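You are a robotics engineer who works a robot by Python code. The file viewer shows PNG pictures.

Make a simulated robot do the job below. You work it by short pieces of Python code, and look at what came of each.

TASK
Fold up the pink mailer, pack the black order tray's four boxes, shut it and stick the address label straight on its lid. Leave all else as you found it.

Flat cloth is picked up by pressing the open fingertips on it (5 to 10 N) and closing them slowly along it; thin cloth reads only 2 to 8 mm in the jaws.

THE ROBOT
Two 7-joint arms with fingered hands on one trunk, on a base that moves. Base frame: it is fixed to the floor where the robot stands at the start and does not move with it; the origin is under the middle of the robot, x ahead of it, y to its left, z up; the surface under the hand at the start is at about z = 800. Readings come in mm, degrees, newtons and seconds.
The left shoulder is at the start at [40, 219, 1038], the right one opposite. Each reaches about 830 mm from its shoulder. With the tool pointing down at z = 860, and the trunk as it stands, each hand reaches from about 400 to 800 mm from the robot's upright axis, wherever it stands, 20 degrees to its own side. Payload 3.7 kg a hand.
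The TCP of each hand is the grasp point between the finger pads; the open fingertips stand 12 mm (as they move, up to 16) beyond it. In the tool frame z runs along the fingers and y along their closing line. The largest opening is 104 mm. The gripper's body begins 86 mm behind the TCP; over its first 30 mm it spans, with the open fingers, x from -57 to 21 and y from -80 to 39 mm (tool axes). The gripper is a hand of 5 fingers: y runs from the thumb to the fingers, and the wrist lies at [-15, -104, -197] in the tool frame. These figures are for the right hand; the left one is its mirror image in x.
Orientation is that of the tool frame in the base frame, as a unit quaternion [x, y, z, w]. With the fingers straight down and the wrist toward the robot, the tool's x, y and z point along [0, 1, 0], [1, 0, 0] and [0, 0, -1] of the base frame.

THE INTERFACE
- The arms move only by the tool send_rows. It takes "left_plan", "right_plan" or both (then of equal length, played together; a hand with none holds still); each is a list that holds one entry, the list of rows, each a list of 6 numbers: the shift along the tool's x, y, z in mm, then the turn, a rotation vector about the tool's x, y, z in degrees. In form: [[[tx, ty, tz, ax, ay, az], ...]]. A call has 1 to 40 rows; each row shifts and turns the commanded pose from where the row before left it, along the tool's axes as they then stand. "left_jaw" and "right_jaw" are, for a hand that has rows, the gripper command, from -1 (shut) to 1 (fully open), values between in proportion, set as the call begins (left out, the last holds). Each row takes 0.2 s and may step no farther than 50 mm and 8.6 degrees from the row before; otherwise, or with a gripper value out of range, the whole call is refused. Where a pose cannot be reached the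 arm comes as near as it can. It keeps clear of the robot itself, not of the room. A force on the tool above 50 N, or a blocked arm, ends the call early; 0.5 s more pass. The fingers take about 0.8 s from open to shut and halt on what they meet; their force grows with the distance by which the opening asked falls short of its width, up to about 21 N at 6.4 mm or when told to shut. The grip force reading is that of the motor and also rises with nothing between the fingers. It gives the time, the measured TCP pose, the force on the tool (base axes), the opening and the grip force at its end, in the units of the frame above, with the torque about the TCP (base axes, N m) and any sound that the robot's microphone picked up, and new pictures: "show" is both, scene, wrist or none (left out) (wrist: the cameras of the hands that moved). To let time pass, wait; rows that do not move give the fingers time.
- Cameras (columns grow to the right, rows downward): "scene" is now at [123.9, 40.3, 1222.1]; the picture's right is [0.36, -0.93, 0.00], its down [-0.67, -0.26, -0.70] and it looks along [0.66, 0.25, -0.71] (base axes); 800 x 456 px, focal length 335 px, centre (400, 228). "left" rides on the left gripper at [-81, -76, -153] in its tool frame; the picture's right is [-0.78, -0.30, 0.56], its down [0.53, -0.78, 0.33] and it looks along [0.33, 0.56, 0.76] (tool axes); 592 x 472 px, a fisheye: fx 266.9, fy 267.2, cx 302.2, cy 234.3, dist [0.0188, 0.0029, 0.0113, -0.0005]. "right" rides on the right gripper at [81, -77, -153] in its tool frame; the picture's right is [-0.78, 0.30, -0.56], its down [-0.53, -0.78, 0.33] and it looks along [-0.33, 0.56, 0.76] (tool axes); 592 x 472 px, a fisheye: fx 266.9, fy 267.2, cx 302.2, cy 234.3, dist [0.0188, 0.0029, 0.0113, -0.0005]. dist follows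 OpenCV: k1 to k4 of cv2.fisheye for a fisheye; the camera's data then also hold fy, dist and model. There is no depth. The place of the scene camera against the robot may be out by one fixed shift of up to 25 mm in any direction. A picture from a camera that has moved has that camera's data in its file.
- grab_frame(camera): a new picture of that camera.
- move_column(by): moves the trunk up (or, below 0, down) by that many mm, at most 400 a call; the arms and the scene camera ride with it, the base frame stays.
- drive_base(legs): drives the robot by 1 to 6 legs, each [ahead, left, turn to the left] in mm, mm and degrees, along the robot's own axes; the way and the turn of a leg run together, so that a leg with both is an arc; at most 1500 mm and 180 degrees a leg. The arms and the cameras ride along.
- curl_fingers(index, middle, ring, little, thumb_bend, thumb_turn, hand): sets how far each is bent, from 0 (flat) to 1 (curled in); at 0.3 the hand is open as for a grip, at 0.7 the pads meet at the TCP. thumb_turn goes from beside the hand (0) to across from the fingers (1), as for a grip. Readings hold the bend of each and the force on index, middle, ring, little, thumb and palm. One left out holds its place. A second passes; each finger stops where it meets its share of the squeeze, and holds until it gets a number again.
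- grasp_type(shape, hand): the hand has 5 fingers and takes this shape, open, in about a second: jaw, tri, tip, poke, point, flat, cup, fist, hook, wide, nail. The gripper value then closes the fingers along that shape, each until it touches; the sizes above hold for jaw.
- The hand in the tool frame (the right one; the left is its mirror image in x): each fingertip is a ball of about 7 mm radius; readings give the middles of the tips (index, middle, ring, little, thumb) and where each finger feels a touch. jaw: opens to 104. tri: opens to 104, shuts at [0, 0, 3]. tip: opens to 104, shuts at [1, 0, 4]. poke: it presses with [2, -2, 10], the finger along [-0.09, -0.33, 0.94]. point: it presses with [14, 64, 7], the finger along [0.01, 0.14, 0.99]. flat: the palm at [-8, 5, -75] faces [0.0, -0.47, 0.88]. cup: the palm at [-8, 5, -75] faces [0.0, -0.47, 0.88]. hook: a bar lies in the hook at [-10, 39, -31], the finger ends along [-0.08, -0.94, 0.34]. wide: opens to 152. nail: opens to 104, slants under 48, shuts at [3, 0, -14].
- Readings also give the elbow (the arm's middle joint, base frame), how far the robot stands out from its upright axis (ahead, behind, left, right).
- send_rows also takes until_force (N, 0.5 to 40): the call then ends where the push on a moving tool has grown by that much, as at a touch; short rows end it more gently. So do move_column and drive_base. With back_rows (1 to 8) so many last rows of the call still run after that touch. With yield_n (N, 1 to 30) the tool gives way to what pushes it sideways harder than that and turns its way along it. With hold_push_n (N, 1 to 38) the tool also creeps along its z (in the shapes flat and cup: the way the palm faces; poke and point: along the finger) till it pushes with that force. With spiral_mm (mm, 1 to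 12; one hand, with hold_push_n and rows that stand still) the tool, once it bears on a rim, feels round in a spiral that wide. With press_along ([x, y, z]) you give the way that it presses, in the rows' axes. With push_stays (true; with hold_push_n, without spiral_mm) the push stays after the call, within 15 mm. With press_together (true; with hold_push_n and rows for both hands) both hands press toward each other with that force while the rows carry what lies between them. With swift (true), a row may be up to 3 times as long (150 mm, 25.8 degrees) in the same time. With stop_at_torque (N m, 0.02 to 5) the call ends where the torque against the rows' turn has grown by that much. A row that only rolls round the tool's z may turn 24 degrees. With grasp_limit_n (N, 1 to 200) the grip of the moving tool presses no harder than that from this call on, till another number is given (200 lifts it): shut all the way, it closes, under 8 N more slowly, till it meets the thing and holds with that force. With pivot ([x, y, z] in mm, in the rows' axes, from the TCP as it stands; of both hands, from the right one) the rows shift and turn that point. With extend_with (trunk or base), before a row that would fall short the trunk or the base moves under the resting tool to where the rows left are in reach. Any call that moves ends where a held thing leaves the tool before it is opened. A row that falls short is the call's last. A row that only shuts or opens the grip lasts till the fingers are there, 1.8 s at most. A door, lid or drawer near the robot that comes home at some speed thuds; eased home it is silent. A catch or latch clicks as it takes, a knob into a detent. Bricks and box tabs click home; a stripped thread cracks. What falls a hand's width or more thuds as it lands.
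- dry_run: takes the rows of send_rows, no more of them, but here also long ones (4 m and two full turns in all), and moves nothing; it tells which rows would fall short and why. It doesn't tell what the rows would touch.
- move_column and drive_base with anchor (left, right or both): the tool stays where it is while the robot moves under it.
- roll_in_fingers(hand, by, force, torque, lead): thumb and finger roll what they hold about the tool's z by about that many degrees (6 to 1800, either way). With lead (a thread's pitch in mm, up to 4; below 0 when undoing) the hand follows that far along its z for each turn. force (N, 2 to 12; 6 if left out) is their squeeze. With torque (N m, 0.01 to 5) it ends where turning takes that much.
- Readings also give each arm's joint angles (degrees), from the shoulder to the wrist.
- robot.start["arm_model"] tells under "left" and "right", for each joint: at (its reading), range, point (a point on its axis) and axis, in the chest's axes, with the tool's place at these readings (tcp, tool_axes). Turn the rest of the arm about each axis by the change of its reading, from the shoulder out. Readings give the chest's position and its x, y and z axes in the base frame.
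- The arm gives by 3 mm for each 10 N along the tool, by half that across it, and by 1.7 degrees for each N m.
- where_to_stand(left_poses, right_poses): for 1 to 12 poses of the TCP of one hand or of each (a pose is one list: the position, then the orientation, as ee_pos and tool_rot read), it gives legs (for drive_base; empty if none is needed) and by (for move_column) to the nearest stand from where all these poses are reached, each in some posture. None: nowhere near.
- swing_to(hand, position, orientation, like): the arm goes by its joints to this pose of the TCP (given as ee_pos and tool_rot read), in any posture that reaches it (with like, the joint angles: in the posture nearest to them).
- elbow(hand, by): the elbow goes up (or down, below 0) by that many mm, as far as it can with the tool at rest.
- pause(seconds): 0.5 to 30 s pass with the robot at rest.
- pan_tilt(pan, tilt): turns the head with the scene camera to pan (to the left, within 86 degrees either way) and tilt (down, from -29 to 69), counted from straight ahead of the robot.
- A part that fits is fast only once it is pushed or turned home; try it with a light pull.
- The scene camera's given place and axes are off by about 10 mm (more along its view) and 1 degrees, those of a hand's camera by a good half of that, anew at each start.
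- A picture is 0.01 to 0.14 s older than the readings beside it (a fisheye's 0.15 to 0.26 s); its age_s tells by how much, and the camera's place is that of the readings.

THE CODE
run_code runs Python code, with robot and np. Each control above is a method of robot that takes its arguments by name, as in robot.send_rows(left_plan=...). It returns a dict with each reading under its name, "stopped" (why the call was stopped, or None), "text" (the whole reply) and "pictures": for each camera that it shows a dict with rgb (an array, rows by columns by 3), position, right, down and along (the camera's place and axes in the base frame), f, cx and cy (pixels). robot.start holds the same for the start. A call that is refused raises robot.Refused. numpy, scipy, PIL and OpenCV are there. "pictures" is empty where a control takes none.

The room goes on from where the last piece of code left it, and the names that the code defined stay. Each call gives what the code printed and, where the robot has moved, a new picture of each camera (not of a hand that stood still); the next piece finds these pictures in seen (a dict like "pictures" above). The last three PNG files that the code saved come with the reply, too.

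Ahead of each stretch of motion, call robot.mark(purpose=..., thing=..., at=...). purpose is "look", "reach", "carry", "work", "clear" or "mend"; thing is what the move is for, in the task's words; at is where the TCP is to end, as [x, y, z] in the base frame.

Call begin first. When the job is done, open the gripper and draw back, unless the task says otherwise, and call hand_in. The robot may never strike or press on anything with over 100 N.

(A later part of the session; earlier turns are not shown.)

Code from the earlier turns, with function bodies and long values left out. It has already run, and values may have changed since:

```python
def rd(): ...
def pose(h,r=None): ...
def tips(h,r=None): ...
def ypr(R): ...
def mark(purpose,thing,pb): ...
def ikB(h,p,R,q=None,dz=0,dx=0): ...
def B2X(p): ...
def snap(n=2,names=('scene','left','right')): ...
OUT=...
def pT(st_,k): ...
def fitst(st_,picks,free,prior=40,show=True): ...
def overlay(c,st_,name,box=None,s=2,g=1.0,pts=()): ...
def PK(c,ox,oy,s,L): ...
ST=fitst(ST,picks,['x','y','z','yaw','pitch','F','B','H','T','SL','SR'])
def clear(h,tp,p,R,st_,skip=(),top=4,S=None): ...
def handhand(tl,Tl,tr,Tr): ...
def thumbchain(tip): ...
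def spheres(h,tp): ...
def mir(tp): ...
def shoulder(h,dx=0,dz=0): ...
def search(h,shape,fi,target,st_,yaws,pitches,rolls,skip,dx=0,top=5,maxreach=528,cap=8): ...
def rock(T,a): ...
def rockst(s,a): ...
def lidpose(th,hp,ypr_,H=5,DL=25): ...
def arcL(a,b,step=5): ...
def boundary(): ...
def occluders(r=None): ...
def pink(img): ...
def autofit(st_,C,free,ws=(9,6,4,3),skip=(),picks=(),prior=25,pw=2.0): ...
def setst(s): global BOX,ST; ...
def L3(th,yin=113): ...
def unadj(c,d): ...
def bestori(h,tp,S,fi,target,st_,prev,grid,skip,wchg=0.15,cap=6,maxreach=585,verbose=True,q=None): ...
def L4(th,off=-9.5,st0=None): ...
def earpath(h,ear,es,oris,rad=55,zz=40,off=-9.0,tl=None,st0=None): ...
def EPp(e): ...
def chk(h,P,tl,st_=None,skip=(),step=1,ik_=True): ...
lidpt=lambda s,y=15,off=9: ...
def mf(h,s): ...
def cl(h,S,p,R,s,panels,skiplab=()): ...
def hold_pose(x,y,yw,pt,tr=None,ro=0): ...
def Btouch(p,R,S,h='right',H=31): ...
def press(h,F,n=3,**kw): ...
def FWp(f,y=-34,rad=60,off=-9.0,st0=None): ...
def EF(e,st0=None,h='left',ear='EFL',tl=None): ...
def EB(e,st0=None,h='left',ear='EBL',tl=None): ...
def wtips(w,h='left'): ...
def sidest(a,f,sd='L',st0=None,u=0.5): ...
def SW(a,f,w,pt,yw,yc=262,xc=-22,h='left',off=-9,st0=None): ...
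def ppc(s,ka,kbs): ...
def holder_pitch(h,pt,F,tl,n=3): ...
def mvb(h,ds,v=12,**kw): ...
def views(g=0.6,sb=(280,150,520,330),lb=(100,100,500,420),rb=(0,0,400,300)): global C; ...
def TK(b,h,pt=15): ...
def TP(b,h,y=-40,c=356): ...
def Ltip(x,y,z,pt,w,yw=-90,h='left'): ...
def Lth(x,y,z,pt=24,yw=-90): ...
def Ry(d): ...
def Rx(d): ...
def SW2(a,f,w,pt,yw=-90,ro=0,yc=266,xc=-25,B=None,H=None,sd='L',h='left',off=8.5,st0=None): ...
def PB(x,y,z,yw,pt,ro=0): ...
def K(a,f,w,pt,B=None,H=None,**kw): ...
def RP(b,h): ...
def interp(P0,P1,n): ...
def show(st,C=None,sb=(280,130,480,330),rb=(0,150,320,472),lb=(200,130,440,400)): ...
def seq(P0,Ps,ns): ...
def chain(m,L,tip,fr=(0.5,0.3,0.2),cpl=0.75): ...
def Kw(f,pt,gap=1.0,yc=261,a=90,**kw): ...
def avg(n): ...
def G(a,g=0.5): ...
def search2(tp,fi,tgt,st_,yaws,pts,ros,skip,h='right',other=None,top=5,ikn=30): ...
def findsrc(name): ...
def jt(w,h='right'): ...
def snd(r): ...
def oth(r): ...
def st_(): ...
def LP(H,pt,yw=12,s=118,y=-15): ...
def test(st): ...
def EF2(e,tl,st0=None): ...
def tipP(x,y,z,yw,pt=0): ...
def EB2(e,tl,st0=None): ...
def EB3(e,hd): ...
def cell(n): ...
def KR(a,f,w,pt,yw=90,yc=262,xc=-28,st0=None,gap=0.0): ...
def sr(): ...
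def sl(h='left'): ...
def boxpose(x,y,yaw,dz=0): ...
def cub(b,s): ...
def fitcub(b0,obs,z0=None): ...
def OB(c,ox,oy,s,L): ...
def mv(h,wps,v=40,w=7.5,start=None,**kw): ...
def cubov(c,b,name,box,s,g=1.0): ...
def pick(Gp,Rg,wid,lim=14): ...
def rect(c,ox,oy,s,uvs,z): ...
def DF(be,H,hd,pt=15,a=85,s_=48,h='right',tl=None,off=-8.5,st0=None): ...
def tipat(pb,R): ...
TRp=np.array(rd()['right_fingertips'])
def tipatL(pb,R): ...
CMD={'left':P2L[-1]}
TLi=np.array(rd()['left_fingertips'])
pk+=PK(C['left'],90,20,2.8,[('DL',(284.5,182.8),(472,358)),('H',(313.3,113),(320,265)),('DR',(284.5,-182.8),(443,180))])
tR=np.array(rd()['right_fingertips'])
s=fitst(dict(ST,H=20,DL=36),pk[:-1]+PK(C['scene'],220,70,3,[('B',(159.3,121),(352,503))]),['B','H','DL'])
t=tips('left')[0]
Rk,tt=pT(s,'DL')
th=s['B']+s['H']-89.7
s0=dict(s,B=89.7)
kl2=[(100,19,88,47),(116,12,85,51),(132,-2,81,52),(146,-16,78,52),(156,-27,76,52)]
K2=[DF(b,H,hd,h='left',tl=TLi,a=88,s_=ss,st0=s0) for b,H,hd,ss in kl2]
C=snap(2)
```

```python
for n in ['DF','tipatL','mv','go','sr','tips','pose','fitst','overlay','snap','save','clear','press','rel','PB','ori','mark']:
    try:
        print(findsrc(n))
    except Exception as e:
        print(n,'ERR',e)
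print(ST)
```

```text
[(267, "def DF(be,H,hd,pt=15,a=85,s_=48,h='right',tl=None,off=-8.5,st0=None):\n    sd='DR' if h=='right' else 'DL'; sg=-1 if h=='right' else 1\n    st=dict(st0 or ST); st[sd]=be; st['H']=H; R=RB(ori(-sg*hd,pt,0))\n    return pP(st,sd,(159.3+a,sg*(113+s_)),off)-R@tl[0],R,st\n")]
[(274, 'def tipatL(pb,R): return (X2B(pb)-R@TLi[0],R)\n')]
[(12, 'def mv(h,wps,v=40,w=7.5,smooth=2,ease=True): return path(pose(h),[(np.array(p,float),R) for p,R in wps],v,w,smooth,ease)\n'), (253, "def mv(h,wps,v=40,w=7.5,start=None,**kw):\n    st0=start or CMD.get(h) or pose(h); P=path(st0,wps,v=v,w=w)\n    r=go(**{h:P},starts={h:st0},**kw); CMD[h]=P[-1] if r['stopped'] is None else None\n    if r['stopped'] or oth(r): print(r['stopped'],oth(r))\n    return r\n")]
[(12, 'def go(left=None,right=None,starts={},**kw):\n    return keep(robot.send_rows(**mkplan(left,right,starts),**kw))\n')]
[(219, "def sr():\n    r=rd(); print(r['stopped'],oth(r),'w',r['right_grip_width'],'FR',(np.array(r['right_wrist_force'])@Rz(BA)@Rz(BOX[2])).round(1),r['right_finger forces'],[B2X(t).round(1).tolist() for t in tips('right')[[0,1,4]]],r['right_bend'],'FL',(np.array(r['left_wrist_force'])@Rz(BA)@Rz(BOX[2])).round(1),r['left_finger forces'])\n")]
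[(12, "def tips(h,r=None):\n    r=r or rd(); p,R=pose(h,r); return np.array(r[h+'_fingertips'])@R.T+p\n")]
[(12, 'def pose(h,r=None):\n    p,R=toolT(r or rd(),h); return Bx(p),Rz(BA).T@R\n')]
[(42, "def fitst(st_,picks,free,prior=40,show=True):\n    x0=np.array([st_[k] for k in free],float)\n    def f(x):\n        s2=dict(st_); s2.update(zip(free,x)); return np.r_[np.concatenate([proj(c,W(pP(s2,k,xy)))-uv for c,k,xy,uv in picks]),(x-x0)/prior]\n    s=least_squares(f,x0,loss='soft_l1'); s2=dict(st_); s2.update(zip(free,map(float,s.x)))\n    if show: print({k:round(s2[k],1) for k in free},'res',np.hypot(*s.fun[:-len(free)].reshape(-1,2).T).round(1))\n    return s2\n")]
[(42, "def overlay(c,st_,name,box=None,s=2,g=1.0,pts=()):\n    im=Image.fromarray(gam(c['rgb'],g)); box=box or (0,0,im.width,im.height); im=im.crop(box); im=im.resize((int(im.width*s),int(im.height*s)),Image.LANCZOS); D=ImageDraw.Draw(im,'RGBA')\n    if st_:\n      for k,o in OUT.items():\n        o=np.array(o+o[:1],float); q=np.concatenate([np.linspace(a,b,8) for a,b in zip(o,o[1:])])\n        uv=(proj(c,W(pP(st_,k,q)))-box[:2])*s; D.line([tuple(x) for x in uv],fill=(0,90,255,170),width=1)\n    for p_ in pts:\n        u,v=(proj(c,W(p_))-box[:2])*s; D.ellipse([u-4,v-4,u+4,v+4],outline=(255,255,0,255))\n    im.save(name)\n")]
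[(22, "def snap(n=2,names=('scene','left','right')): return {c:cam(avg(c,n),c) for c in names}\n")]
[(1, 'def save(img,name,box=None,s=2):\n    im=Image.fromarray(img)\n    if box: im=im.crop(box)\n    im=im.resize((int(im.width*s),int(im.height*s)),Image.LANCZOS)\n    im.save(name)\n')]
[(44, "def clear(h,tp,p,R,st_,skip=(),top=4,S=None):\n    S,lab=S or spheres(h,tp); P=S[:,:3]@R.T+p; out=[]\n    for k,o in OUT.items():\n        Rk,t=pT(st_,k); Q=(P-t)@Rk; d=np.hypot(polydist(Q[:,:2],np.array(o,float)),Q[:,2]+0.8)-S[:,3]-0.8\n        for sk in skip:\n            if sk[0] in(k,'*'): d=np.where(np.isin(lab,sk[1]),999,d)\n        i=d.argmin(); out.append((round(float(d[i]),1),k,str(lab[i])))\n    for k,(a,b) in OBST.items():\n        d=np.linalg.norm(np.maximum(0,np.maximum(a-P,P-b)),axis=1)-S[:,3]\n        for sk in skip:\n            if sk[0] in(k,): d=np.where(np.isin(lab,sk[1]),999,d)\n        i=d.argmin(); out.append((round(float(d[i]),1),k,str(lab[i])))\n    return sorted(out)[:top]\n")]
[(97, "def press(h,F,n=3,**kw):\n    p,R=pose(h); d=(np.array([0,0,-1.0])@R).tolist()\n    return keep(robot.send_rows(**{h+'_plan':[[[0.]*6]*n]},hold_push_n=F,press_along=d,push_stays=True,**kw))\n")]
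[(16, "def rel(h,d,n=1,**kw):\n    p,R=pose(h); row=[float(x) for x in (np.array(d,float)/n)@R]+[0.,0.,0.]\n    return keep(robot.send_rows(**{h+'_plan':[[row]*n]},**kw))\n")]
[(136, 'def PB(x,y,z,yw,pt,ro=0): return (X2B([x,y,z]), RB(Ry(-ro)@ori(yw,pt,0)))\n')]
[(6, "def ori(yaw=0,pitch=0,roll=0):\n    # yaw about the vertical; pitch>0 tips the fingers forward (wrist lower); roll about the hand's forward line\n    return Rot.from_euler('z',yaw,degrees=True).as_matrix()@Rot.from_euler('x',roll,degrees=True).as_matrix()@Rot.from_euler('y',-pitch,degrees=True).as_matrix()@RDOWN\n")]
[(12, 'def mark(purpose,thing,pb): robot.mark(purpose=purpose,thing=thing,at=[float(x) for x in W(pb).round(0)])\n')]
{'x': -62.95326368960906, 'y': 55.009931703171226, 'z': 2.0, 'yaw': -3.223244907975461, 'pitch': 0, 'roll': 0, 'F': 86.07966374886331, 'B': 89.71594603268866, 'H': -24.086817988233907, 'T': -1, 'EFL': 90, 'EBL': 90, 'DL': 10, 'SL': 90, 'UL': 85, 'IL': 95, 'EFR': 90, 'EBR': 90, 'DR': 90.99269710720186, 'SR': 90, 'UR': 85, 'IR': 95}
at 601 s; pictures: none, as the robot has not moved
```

```python
C=snap(2)
sr()
print(B2X(tips('left')[0]).round(1), B2X(pose('left')[0]).round(1), ypr(pose('left')[1]))
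st=dict(ST); st.update(H=-18,DL=132,DR=88,B=89.7)
overlay(C['scene'],st,'a.png',box=(230,60,630,400),s=2.5)
overlay(C['left'],st,'b.png',s=1.8)
overlay(C['right'],st,'c.png',s=1.8)
for n in ['autofit','pT','pP','spheres','ikB','chk','handhand','search2','path','dry','wtips','wjaw','jaw']:
    print(findsrc(n)[-1][1])
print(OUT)
```

```text
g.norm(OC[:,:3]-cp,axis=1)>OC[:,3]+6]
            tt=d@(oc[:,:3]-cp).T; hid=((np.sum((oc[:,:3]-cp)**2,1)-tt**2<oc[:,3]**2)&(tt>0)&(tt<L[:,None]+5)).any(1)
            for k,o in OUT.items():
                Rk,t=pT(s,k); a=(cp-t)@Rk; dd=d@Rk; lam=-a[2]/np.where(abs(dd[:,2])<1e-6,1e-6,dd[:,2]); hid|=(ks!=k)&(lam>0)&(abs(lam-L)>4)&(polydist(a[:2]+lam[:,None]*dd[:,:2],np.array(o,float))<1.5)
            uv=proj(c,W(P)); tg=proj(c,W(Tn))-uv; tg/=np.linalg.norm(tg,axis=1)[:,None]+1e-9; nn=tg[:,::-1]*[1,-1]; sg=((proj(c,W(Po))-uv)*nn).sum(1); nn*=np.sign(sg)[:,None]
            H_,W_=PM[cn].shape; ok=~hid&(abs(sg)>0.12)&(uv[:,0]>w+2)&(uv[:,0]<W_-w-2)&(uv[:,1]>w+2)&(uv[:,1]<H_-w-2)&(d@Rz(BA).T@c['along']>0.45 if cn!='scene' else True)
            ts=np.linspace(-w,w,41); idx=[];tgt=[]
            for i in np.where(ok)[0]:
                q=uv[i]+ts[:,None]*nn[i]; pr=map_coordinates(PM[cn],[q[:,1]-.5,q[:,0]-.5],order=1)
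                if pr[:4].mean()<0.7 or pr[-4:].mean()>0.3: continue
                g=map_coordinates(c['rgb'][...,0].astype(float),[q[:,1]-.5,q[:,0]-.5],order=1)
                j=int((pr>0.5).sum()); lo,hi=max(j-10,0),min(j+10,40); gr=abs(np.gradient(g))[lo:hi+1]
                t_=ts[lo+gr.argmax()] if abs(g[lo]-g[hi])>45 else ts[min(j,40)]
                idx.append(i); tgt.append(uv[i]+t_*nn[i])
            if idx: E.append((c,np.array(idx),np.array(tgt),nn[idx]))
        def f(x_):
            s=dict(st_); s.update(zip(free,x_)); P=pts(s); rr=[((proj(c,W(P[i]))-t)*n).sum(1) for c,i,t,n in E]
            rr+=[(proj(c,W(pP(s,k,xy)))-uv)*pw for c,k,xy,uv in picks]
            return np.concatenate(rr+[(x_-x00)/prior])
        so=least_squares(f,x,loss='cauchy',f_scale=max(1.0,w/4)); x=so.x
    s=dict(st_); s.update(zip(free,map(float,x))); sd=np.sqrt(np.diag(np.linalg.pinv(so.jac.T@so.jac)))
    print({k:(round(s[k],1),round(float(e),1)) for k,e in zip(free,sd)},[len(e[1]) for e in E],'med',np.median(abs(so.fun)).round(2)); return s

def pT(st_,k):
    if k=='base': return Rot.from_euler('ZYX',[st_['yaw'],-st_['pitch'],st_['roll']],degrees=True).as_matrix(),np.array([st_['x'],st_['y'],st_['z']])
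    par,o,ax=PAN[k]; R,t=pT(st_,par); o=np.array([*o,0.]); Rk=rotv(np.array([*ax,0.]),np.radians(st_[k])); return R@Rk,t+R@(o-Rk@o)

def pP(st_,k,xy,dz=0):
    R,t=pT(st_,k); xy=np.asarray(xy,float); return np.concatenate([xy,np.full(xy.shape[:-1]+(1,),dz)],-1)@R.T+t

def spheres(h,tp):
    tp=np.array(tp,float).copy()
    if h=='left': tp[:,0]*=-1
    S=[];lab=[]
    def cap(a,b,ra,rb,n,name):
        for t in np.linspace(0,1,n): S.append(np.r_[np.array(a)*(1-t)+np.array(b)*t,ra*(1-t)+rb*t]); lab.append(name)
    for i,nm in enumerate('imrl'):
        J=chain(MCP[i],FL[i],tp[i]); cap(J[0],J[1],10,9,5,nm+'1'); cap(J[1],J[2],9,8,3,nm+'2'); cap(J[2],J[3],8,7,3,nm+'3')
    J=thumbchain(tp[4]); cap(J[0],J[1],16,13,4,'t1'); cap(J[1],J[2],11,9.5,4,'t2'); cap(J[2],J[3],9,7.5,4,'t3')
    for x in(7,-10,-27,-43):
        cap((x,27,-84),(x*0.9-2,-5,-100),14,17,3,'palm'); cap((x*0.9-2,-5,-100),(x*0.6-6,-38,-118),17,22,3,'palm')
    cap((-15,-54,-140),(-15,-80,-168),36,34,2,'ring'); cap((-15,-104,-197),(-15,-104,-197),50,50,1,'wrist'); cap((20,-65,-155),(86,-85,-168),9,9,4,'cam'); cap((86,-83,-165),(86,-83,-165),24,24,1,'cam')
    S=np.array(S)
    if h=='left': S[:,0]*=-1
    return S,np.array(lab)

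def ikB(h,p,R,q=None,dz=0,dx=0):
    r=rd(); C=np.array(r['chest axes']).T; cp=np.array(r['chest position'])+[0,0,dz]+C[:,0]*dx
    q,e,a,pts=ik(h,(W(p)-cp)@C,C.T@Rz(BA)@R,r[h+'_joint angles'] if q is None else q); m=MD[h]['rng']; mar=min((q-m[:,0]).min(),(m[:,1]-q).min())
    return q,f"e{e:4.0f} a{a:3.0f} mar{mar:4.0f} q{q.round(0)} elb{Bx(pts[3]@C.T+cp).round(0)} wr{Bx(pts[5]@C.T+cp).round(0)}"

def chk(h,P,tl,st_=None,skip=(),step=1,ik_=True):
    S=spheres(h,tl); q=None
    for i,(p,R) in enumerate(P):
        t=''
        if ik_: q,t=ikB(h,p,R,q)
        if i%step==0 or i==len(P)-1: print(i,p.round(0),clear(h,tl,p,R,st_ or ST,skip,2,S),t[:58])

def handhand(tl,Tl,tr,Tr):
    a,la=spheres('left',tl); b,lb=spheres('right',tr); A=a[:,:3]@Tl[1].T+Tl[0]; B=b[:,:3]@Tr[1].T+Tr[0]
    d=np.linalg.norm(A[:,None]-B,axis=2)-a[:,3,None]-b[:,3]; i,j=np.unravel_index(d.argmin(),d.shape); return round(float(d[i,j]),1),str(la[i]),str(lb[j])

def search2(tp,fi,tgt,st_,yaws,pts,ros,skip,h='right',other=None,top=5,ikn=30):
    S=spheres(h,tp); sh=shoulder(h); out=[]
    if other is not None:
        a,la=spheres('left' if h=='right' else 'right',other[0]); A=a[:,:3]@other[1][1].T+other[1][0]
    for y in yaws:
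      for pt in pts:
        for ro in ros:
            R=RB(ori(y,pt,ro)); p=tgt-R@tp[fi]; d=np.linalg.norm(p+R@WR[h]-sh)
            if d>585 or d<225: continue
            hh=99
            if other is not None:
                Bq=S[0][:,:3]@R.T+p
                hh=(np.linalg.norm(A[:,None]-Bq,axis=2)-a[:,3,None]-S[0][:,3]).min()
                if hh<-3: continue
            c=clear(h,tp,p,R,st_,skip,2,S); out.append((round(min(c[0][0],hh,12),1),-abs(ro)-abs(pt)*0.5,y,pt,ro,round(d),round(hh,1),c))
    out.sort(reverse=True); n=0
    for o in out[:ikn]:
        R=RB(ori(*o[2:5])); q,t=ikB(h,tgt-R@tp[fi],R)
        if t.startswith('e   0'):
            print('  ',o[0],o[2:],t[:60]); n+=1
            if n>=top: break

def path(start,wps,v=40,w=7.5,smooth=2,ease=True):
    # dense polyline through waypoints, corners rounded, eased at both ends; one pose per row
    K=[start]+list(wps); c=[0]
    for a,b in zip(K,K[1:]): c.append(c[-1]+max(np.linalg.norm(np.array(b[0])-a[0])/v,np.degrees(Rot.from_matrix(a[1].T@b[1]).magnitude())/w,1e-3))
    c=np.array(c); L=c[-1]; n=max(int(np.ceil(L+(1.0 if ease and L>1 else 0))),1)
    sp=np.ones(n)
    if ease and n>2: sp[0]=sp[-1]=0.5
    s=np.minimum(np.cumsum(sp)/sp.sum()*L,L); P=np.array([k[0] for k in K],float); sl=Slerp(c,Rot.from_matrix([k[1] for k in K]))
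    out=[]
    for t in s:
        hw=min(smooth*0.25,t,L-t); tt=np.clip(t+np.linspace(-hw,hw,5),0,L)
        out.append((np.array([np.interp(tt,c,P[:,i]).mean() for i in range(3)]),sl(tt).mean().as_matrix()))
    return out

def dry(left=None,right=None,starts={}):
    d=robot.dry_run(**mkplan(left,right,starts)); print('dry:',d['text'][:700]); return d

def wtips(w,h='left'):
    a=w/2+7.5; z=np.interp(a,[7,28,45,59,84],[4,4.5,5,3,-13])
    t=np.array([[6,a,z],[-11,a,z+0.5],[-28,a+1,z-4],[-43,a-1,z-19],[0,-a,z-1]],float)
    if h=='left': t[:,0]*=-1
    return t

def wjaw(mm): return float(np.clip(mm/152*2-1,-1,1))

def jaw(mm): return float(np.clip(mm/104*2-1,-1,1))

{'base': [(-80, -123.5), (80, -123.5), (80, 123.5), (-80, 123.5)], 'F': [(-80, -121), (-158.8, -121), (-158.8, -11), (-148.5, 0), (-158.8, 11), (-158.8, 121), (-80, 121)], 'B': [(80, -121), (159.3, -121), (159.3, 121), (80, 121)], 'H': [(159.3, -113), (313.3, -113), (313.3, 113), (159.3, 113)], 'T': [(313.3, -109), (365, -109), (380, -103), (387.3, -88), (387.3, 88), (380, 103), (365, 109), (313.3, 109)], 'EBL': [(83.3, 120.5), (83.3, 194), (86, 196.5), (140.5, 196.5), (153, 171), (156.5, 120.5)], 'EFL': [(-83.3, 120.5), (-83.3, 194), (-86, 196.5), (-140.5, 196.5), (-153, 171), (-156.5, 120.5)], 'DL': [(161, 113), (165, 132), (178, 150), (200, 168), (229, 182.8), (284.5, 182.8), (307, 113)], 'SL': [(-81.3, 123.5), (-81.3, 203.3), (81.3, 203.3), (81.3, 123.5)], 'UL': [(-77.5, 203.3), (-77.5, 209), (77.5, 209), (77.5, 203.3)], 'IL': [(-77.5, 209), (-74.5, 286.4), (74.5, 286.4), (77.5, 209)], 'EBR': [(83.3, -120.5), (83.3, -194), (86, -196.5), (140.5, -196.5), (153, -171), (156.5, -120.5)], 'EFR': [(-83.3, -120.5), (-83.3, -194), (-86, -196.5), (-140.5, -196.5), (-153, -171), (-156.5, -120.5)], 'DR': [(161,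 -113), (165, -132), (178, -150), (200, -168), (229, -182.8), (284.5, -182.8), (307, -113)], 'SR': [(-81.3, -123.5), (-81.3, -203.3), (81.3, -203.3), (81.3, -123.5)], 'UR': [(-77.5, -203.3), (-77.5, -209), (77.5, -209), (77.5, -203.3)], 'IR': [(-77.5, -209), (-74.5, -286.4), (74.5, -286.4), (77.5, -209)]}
at 602 s; pictures: a.png, b.png, c.png
```

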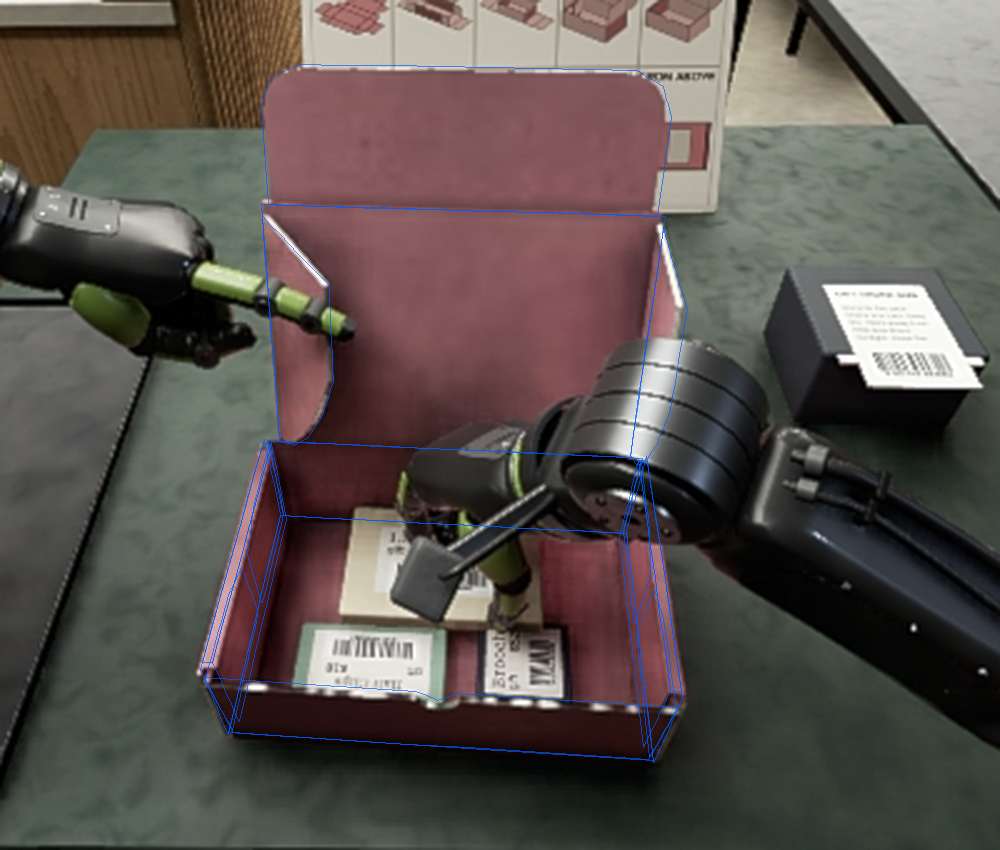

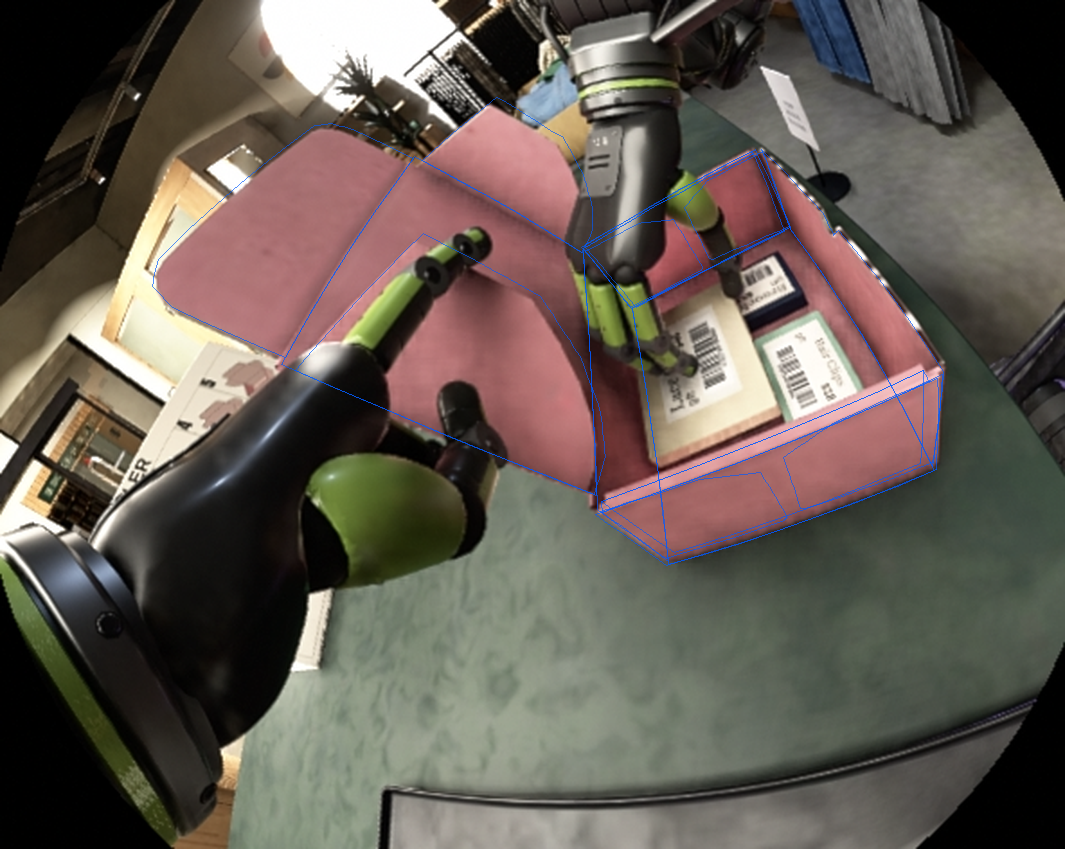

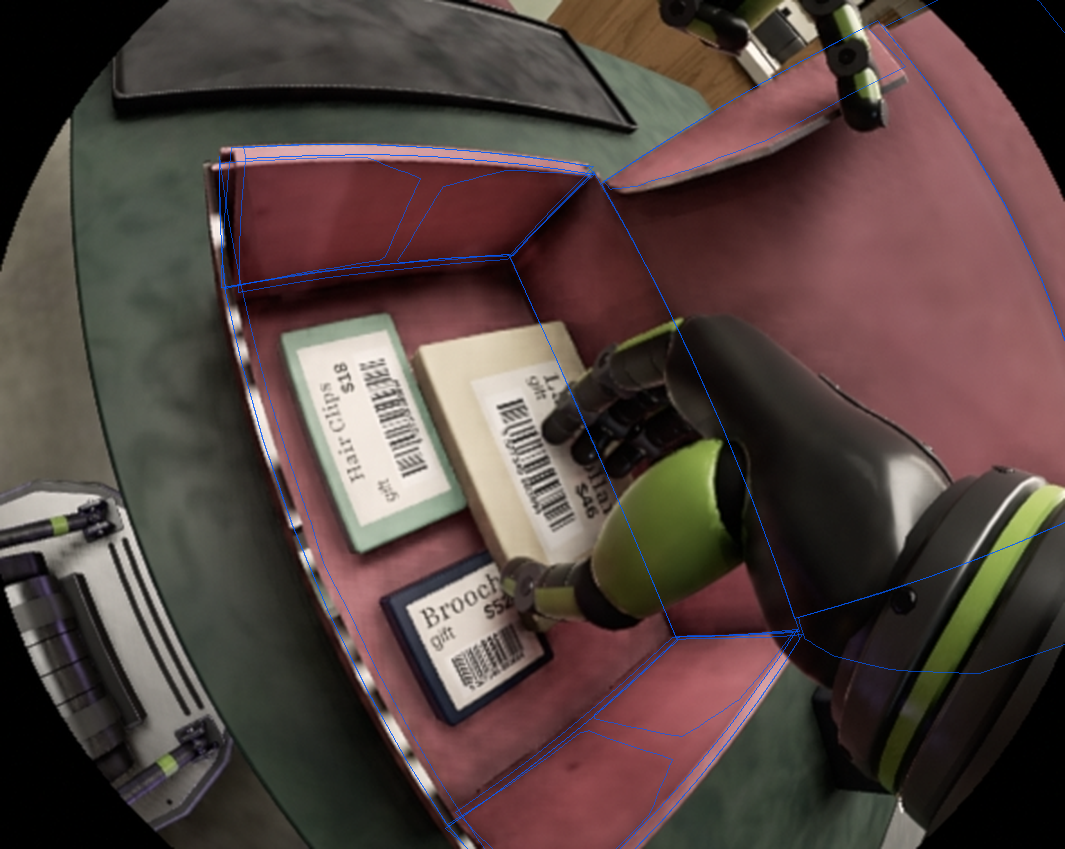

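```python
sr()
print(B2X(tips('left')[0]).round(1), B2X(pose('left')[0]).round(1), ypr(pose('left')[1]))
print(B2X(CMD['left'][0]).round(1), ypr(CMD['left'][1]))
r=rd(); print(np.array(r['left_fingertips']).round(1)); print(TLi.round(1)); print(r['left_bend'], r['left_finger touches'] if 'left_finger touches' in r else [k for k in r if k.startswith('left')])
st=autofit(st,C,['H','DL','DR','T'])
overlay(C['left'],st,'b.png',box=(60,30,400,300),s=3)
overlay(C['right'],st,'c.png',box=(300,0,592,200),s=3)
```

```text
None [] w 50.2 FR [-2.7 -2.8 19.4] [17.7, 2.2, 0.0, 0.0, 0.1, 0.0] [[29.7, 14.1, 33.8], [40.5, 0.2, 33.7], [-16.1, -33.6, 37.8]] [0.51, 0.51, 0.51, 0.51, 0.5, 1.0] FL [-1.   0.7  0.6] [0.9, 0.0, 0.1, 0.0, 0.0, 0.0]
[ 67.   58.6 190.1] [ 84.4 151.7 130.3] [-79.5  15.1   0.1]
[ 85.4 151.5 131.3] [-79.2  15.    0. ]
[[-38.9  98.9 -35.4]
 [  9.9  -6.2 -56.6]
 [ 25.2  -9.8 -64.1]
 [ 35.9 -10.1 -67.5]
 [-14.   35.7 -34.5]]
[[-10.6  90.4 -18.7]
 [  9.9  -6.2 -56.6]
 [ 25.2  -9.8 -64.1]
 [ 35.9 -10.1 -67.5]
 [-14.   35.7 -34.5]]
[0.0, 1.0, 1.0, 1.0, 1.0, 0.91] ['left_ee_pos', 'left_tool_rot', 'left_wrist_force', 'left_wrist_torque', 'left_grip_width', 'left_finger_force', 'left_shape', 'left_bend', 'left_finger forces', 'left_fingertips', 'left_touch', 'left_joint angles', 'left_elbow', "left joints allow a turn about the tool's z of"]
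{'H': (-20.3, 0.3), 'DL': (132.0, 25.0), 'DR': (94.6, 1.1), 'T': (3.7, 1.2)} [40, 79, 2] med 0.75
at 602 s; pictures: b.png, c.png
```

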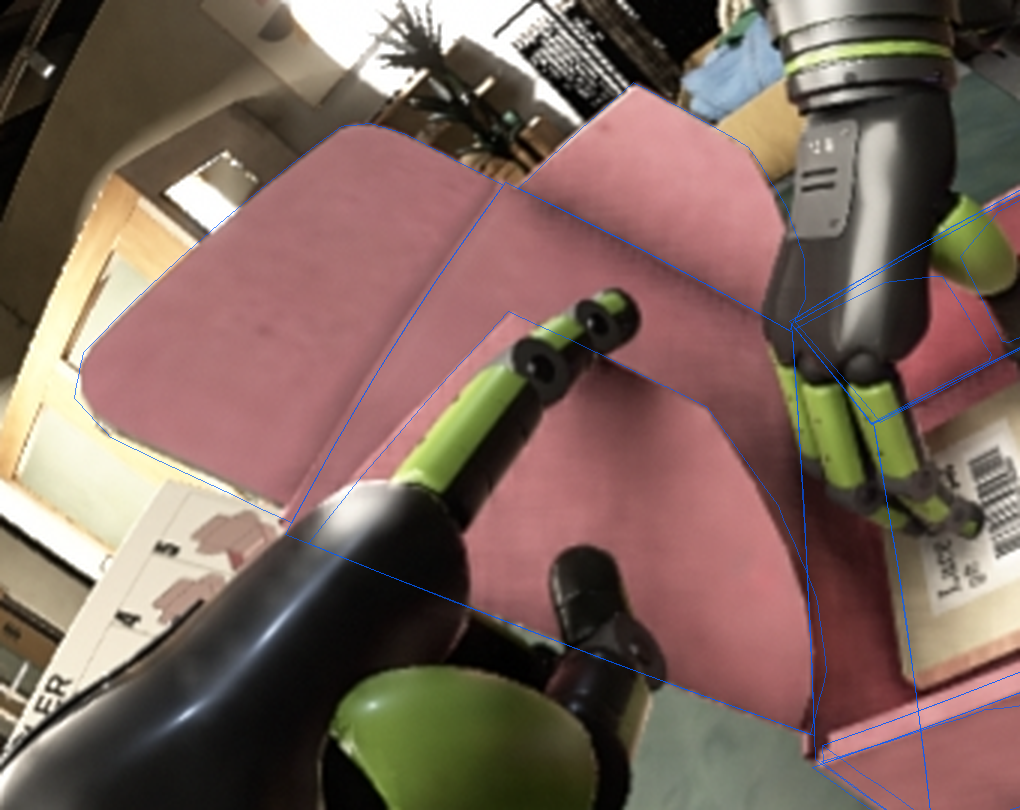

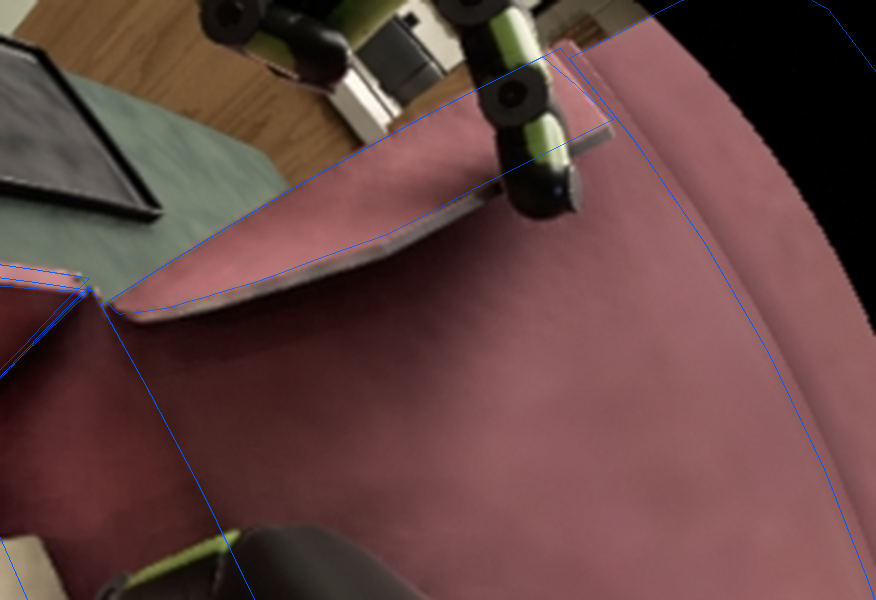

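```python
tlA=np.array(rd()['left_fingertips'],float)
s0.update(DR=92,T=2)
stn=dict(s0); stn.update(H=-20.3,DL=134)
print('now',clear('left',tlA,*pose('left'),stn,top=5))
print(TRp.round(1))
for be,H,a,s_ in [(138,-22,85,52),(152,-29,83,52),(165,-36,81,52),(176,-44,78,54)]:
  for hd in (78,72,66,60):
    p,R,st=DF(be,H,hd,a=a,s_=s_,h='left',tl=tlA,st0=s0)
    print(be,hd,B2X(p).round(0),clear('left',tlA,p,R,st,top=3),ikB('left',p,R)[1][:20])
```

```text
now [(-7.4, 'DL', 'i3'), (19.4, 'H', 'm1'), (35.1, 'T', 'palm'), (68.4, 'UL', 't2'), (69.0, 'SL', 't2')]
[[ 10.9  92.7 -20.4]
 [ -8.5  -7.2 -56.9]
 [-24.2  -9.8 -63.1]
 [-36.1 -10.5 -67.3]
 [ 13.5  36.3 -34.2]]
138 78 [ 95. 173. 116.] [(-0.1, 'DL', 'i3'), (31.8, 'H', 't3'), (53.9, 'T', 'i1')] e   0 a  0 mar  39 q
138 72 [ 85. 174. 116.] [(-0.1, 'DL', 'i3'), (34.1, 'H', 'i3'), (57.7, 'T', 'i1')] e   0 a  0 mar  43 q
138 66 [ 75. 175. 116.] [(-0.1, 'DL', 'i3'), (34.1, 'H', 'i3'), (61.5, 'T', 'i1')] e   0 a  0 mar  45 q
138 60 [ 65. 174. 116.] [(-0.1, 'DL', 'i3'), (34.1, 'H', 'i3'), (62.8, 'UL', 't2')] e   0 a  0 mar  38 q
152 78 [113. 164. 110.] [(-0.1, 'DL', 'i3'), (18.4, 'H', 't3'), (46.0, 'T', 'palm')] e   0 a  0 mar  39 q
152 72 [104. 165. 110.] [(-0.1, 'DL', 'i3'), (22.7, 'H', 't3'), (53.3, 'T', 'palm')] e   0 a  0 mar  43 q
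152 66 [ 94. 166. 110.] [(-0.1, 'DL', 'i3'), (24.9, 'H', 'i3'), (53.8, 'UL', 't2')] e   0 a  0 mar  48 q
152 60 [ 84. 165. 110.] [(-0.1, 'DL', 'i3'), (24.9, 'H', 'i3'), (52.9, 'UL', 't2')] e   0 a  0 mar  42 q
165 78 [131. 158. 100.] [(-0.1, 'DL', 'i3'), (8.6, 'H', 't3'), (39.8, 'T', 'palm')] e   0 a  0 mar  39 q
165 72 [121. 159. 100.] [(-0.1, 'DL', 'i3'), (11.1, 'H', 't3'), (47.1, 'T', 'palm')] e   0 a  0 mar  43 q
165 66 [111. 160. 100.] [(-0.1, 'DL', 'i3'), (14.2, 'H', 't3'), (45.6, 'SL', 't2')] e   0 a  0 mar  48 q
165 60 [101. 159. 100.] [(-0.1, 'DL', 'i3'), (14.7, 'H', 'i3'), (42.6, 'SL', 't2')] e   0 a  0 mar  47 q
176 78 [146. 152.  86.] [(-0.1, 'DL', 'i3'), (5.2, 'H', 'i3'), (35.3, 'T', 'palm')] e   0 a  0 mar  39 q
176 72 [136. 154.  86.] [(-0.1, 'DL', 'i3'), (4.2, 'H', 't3'), (42.7, 'T', 'palm')] e   0 a  0 mar  43 q
176 66 [127. 154.  86.] [(-0.1, 'DL', 'i3'), (4.3, 'H', 't3'), (40.8, 'SL', 't2')] e   0 a  0 mar  48 q
176 60 [117. 154.  86.] [(-0.1, 'DL', 'i3'), (5.2, 'H', 'i3'), (34.7, 'SL', 't2')] e   0 a  0 mar  51 q
at 602 s; pictures: none, as the robot has not moved
```

```python
K=[DF(140,-22,70,a=86,s_=54,h='left',tl=tlA,st0=s0)[:2],DF(153,-29,65,a=83,s_=52,h='left',tl=tlA,st0=s0)[:2],DF(165,-36,62,a=81,s_=52,h='left',tl=tlA,st0=s0)[:2]]
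mark('work','left lid flap of the mailer',K[-1][0])
r=mv('left',K,v=9,w=3)
sl('left'); print(np.array(rd()['left_fingertips'])[0])
C=snap(1)
st=dict(s0); st.update(H=-33,DL=160)
st=autofit(st,C,['H','DR','T'])
overlay(C['scene'],st,'a.png',box=(230,60,630,400),s=2.2)
overlay(C['left'],st,'b.png',s=1.6)
overlay(C['right'],st,'c.png',box=(300,0,592,200),s=3)
```

```text
L [104.2 157.7 101.6] w 61.7 [[96.7, 61.7, 181.4], [102.9, 181.0, 154.4], [113.9, 193.0, 160.7], [103.3, 128.9, 144.4]] [[100.2, 65.7, 177.7], None, None, None, None]
[-50.9 100.2 -55. ]
{'H': (-41.4, 0.3), 'DR': (92.7, 0.8), 'T': (7.2, 1.2)} [48, 70, 16] med 0.59
at 604 s; pictures: scene, left, a.png, b.png, c.png
```

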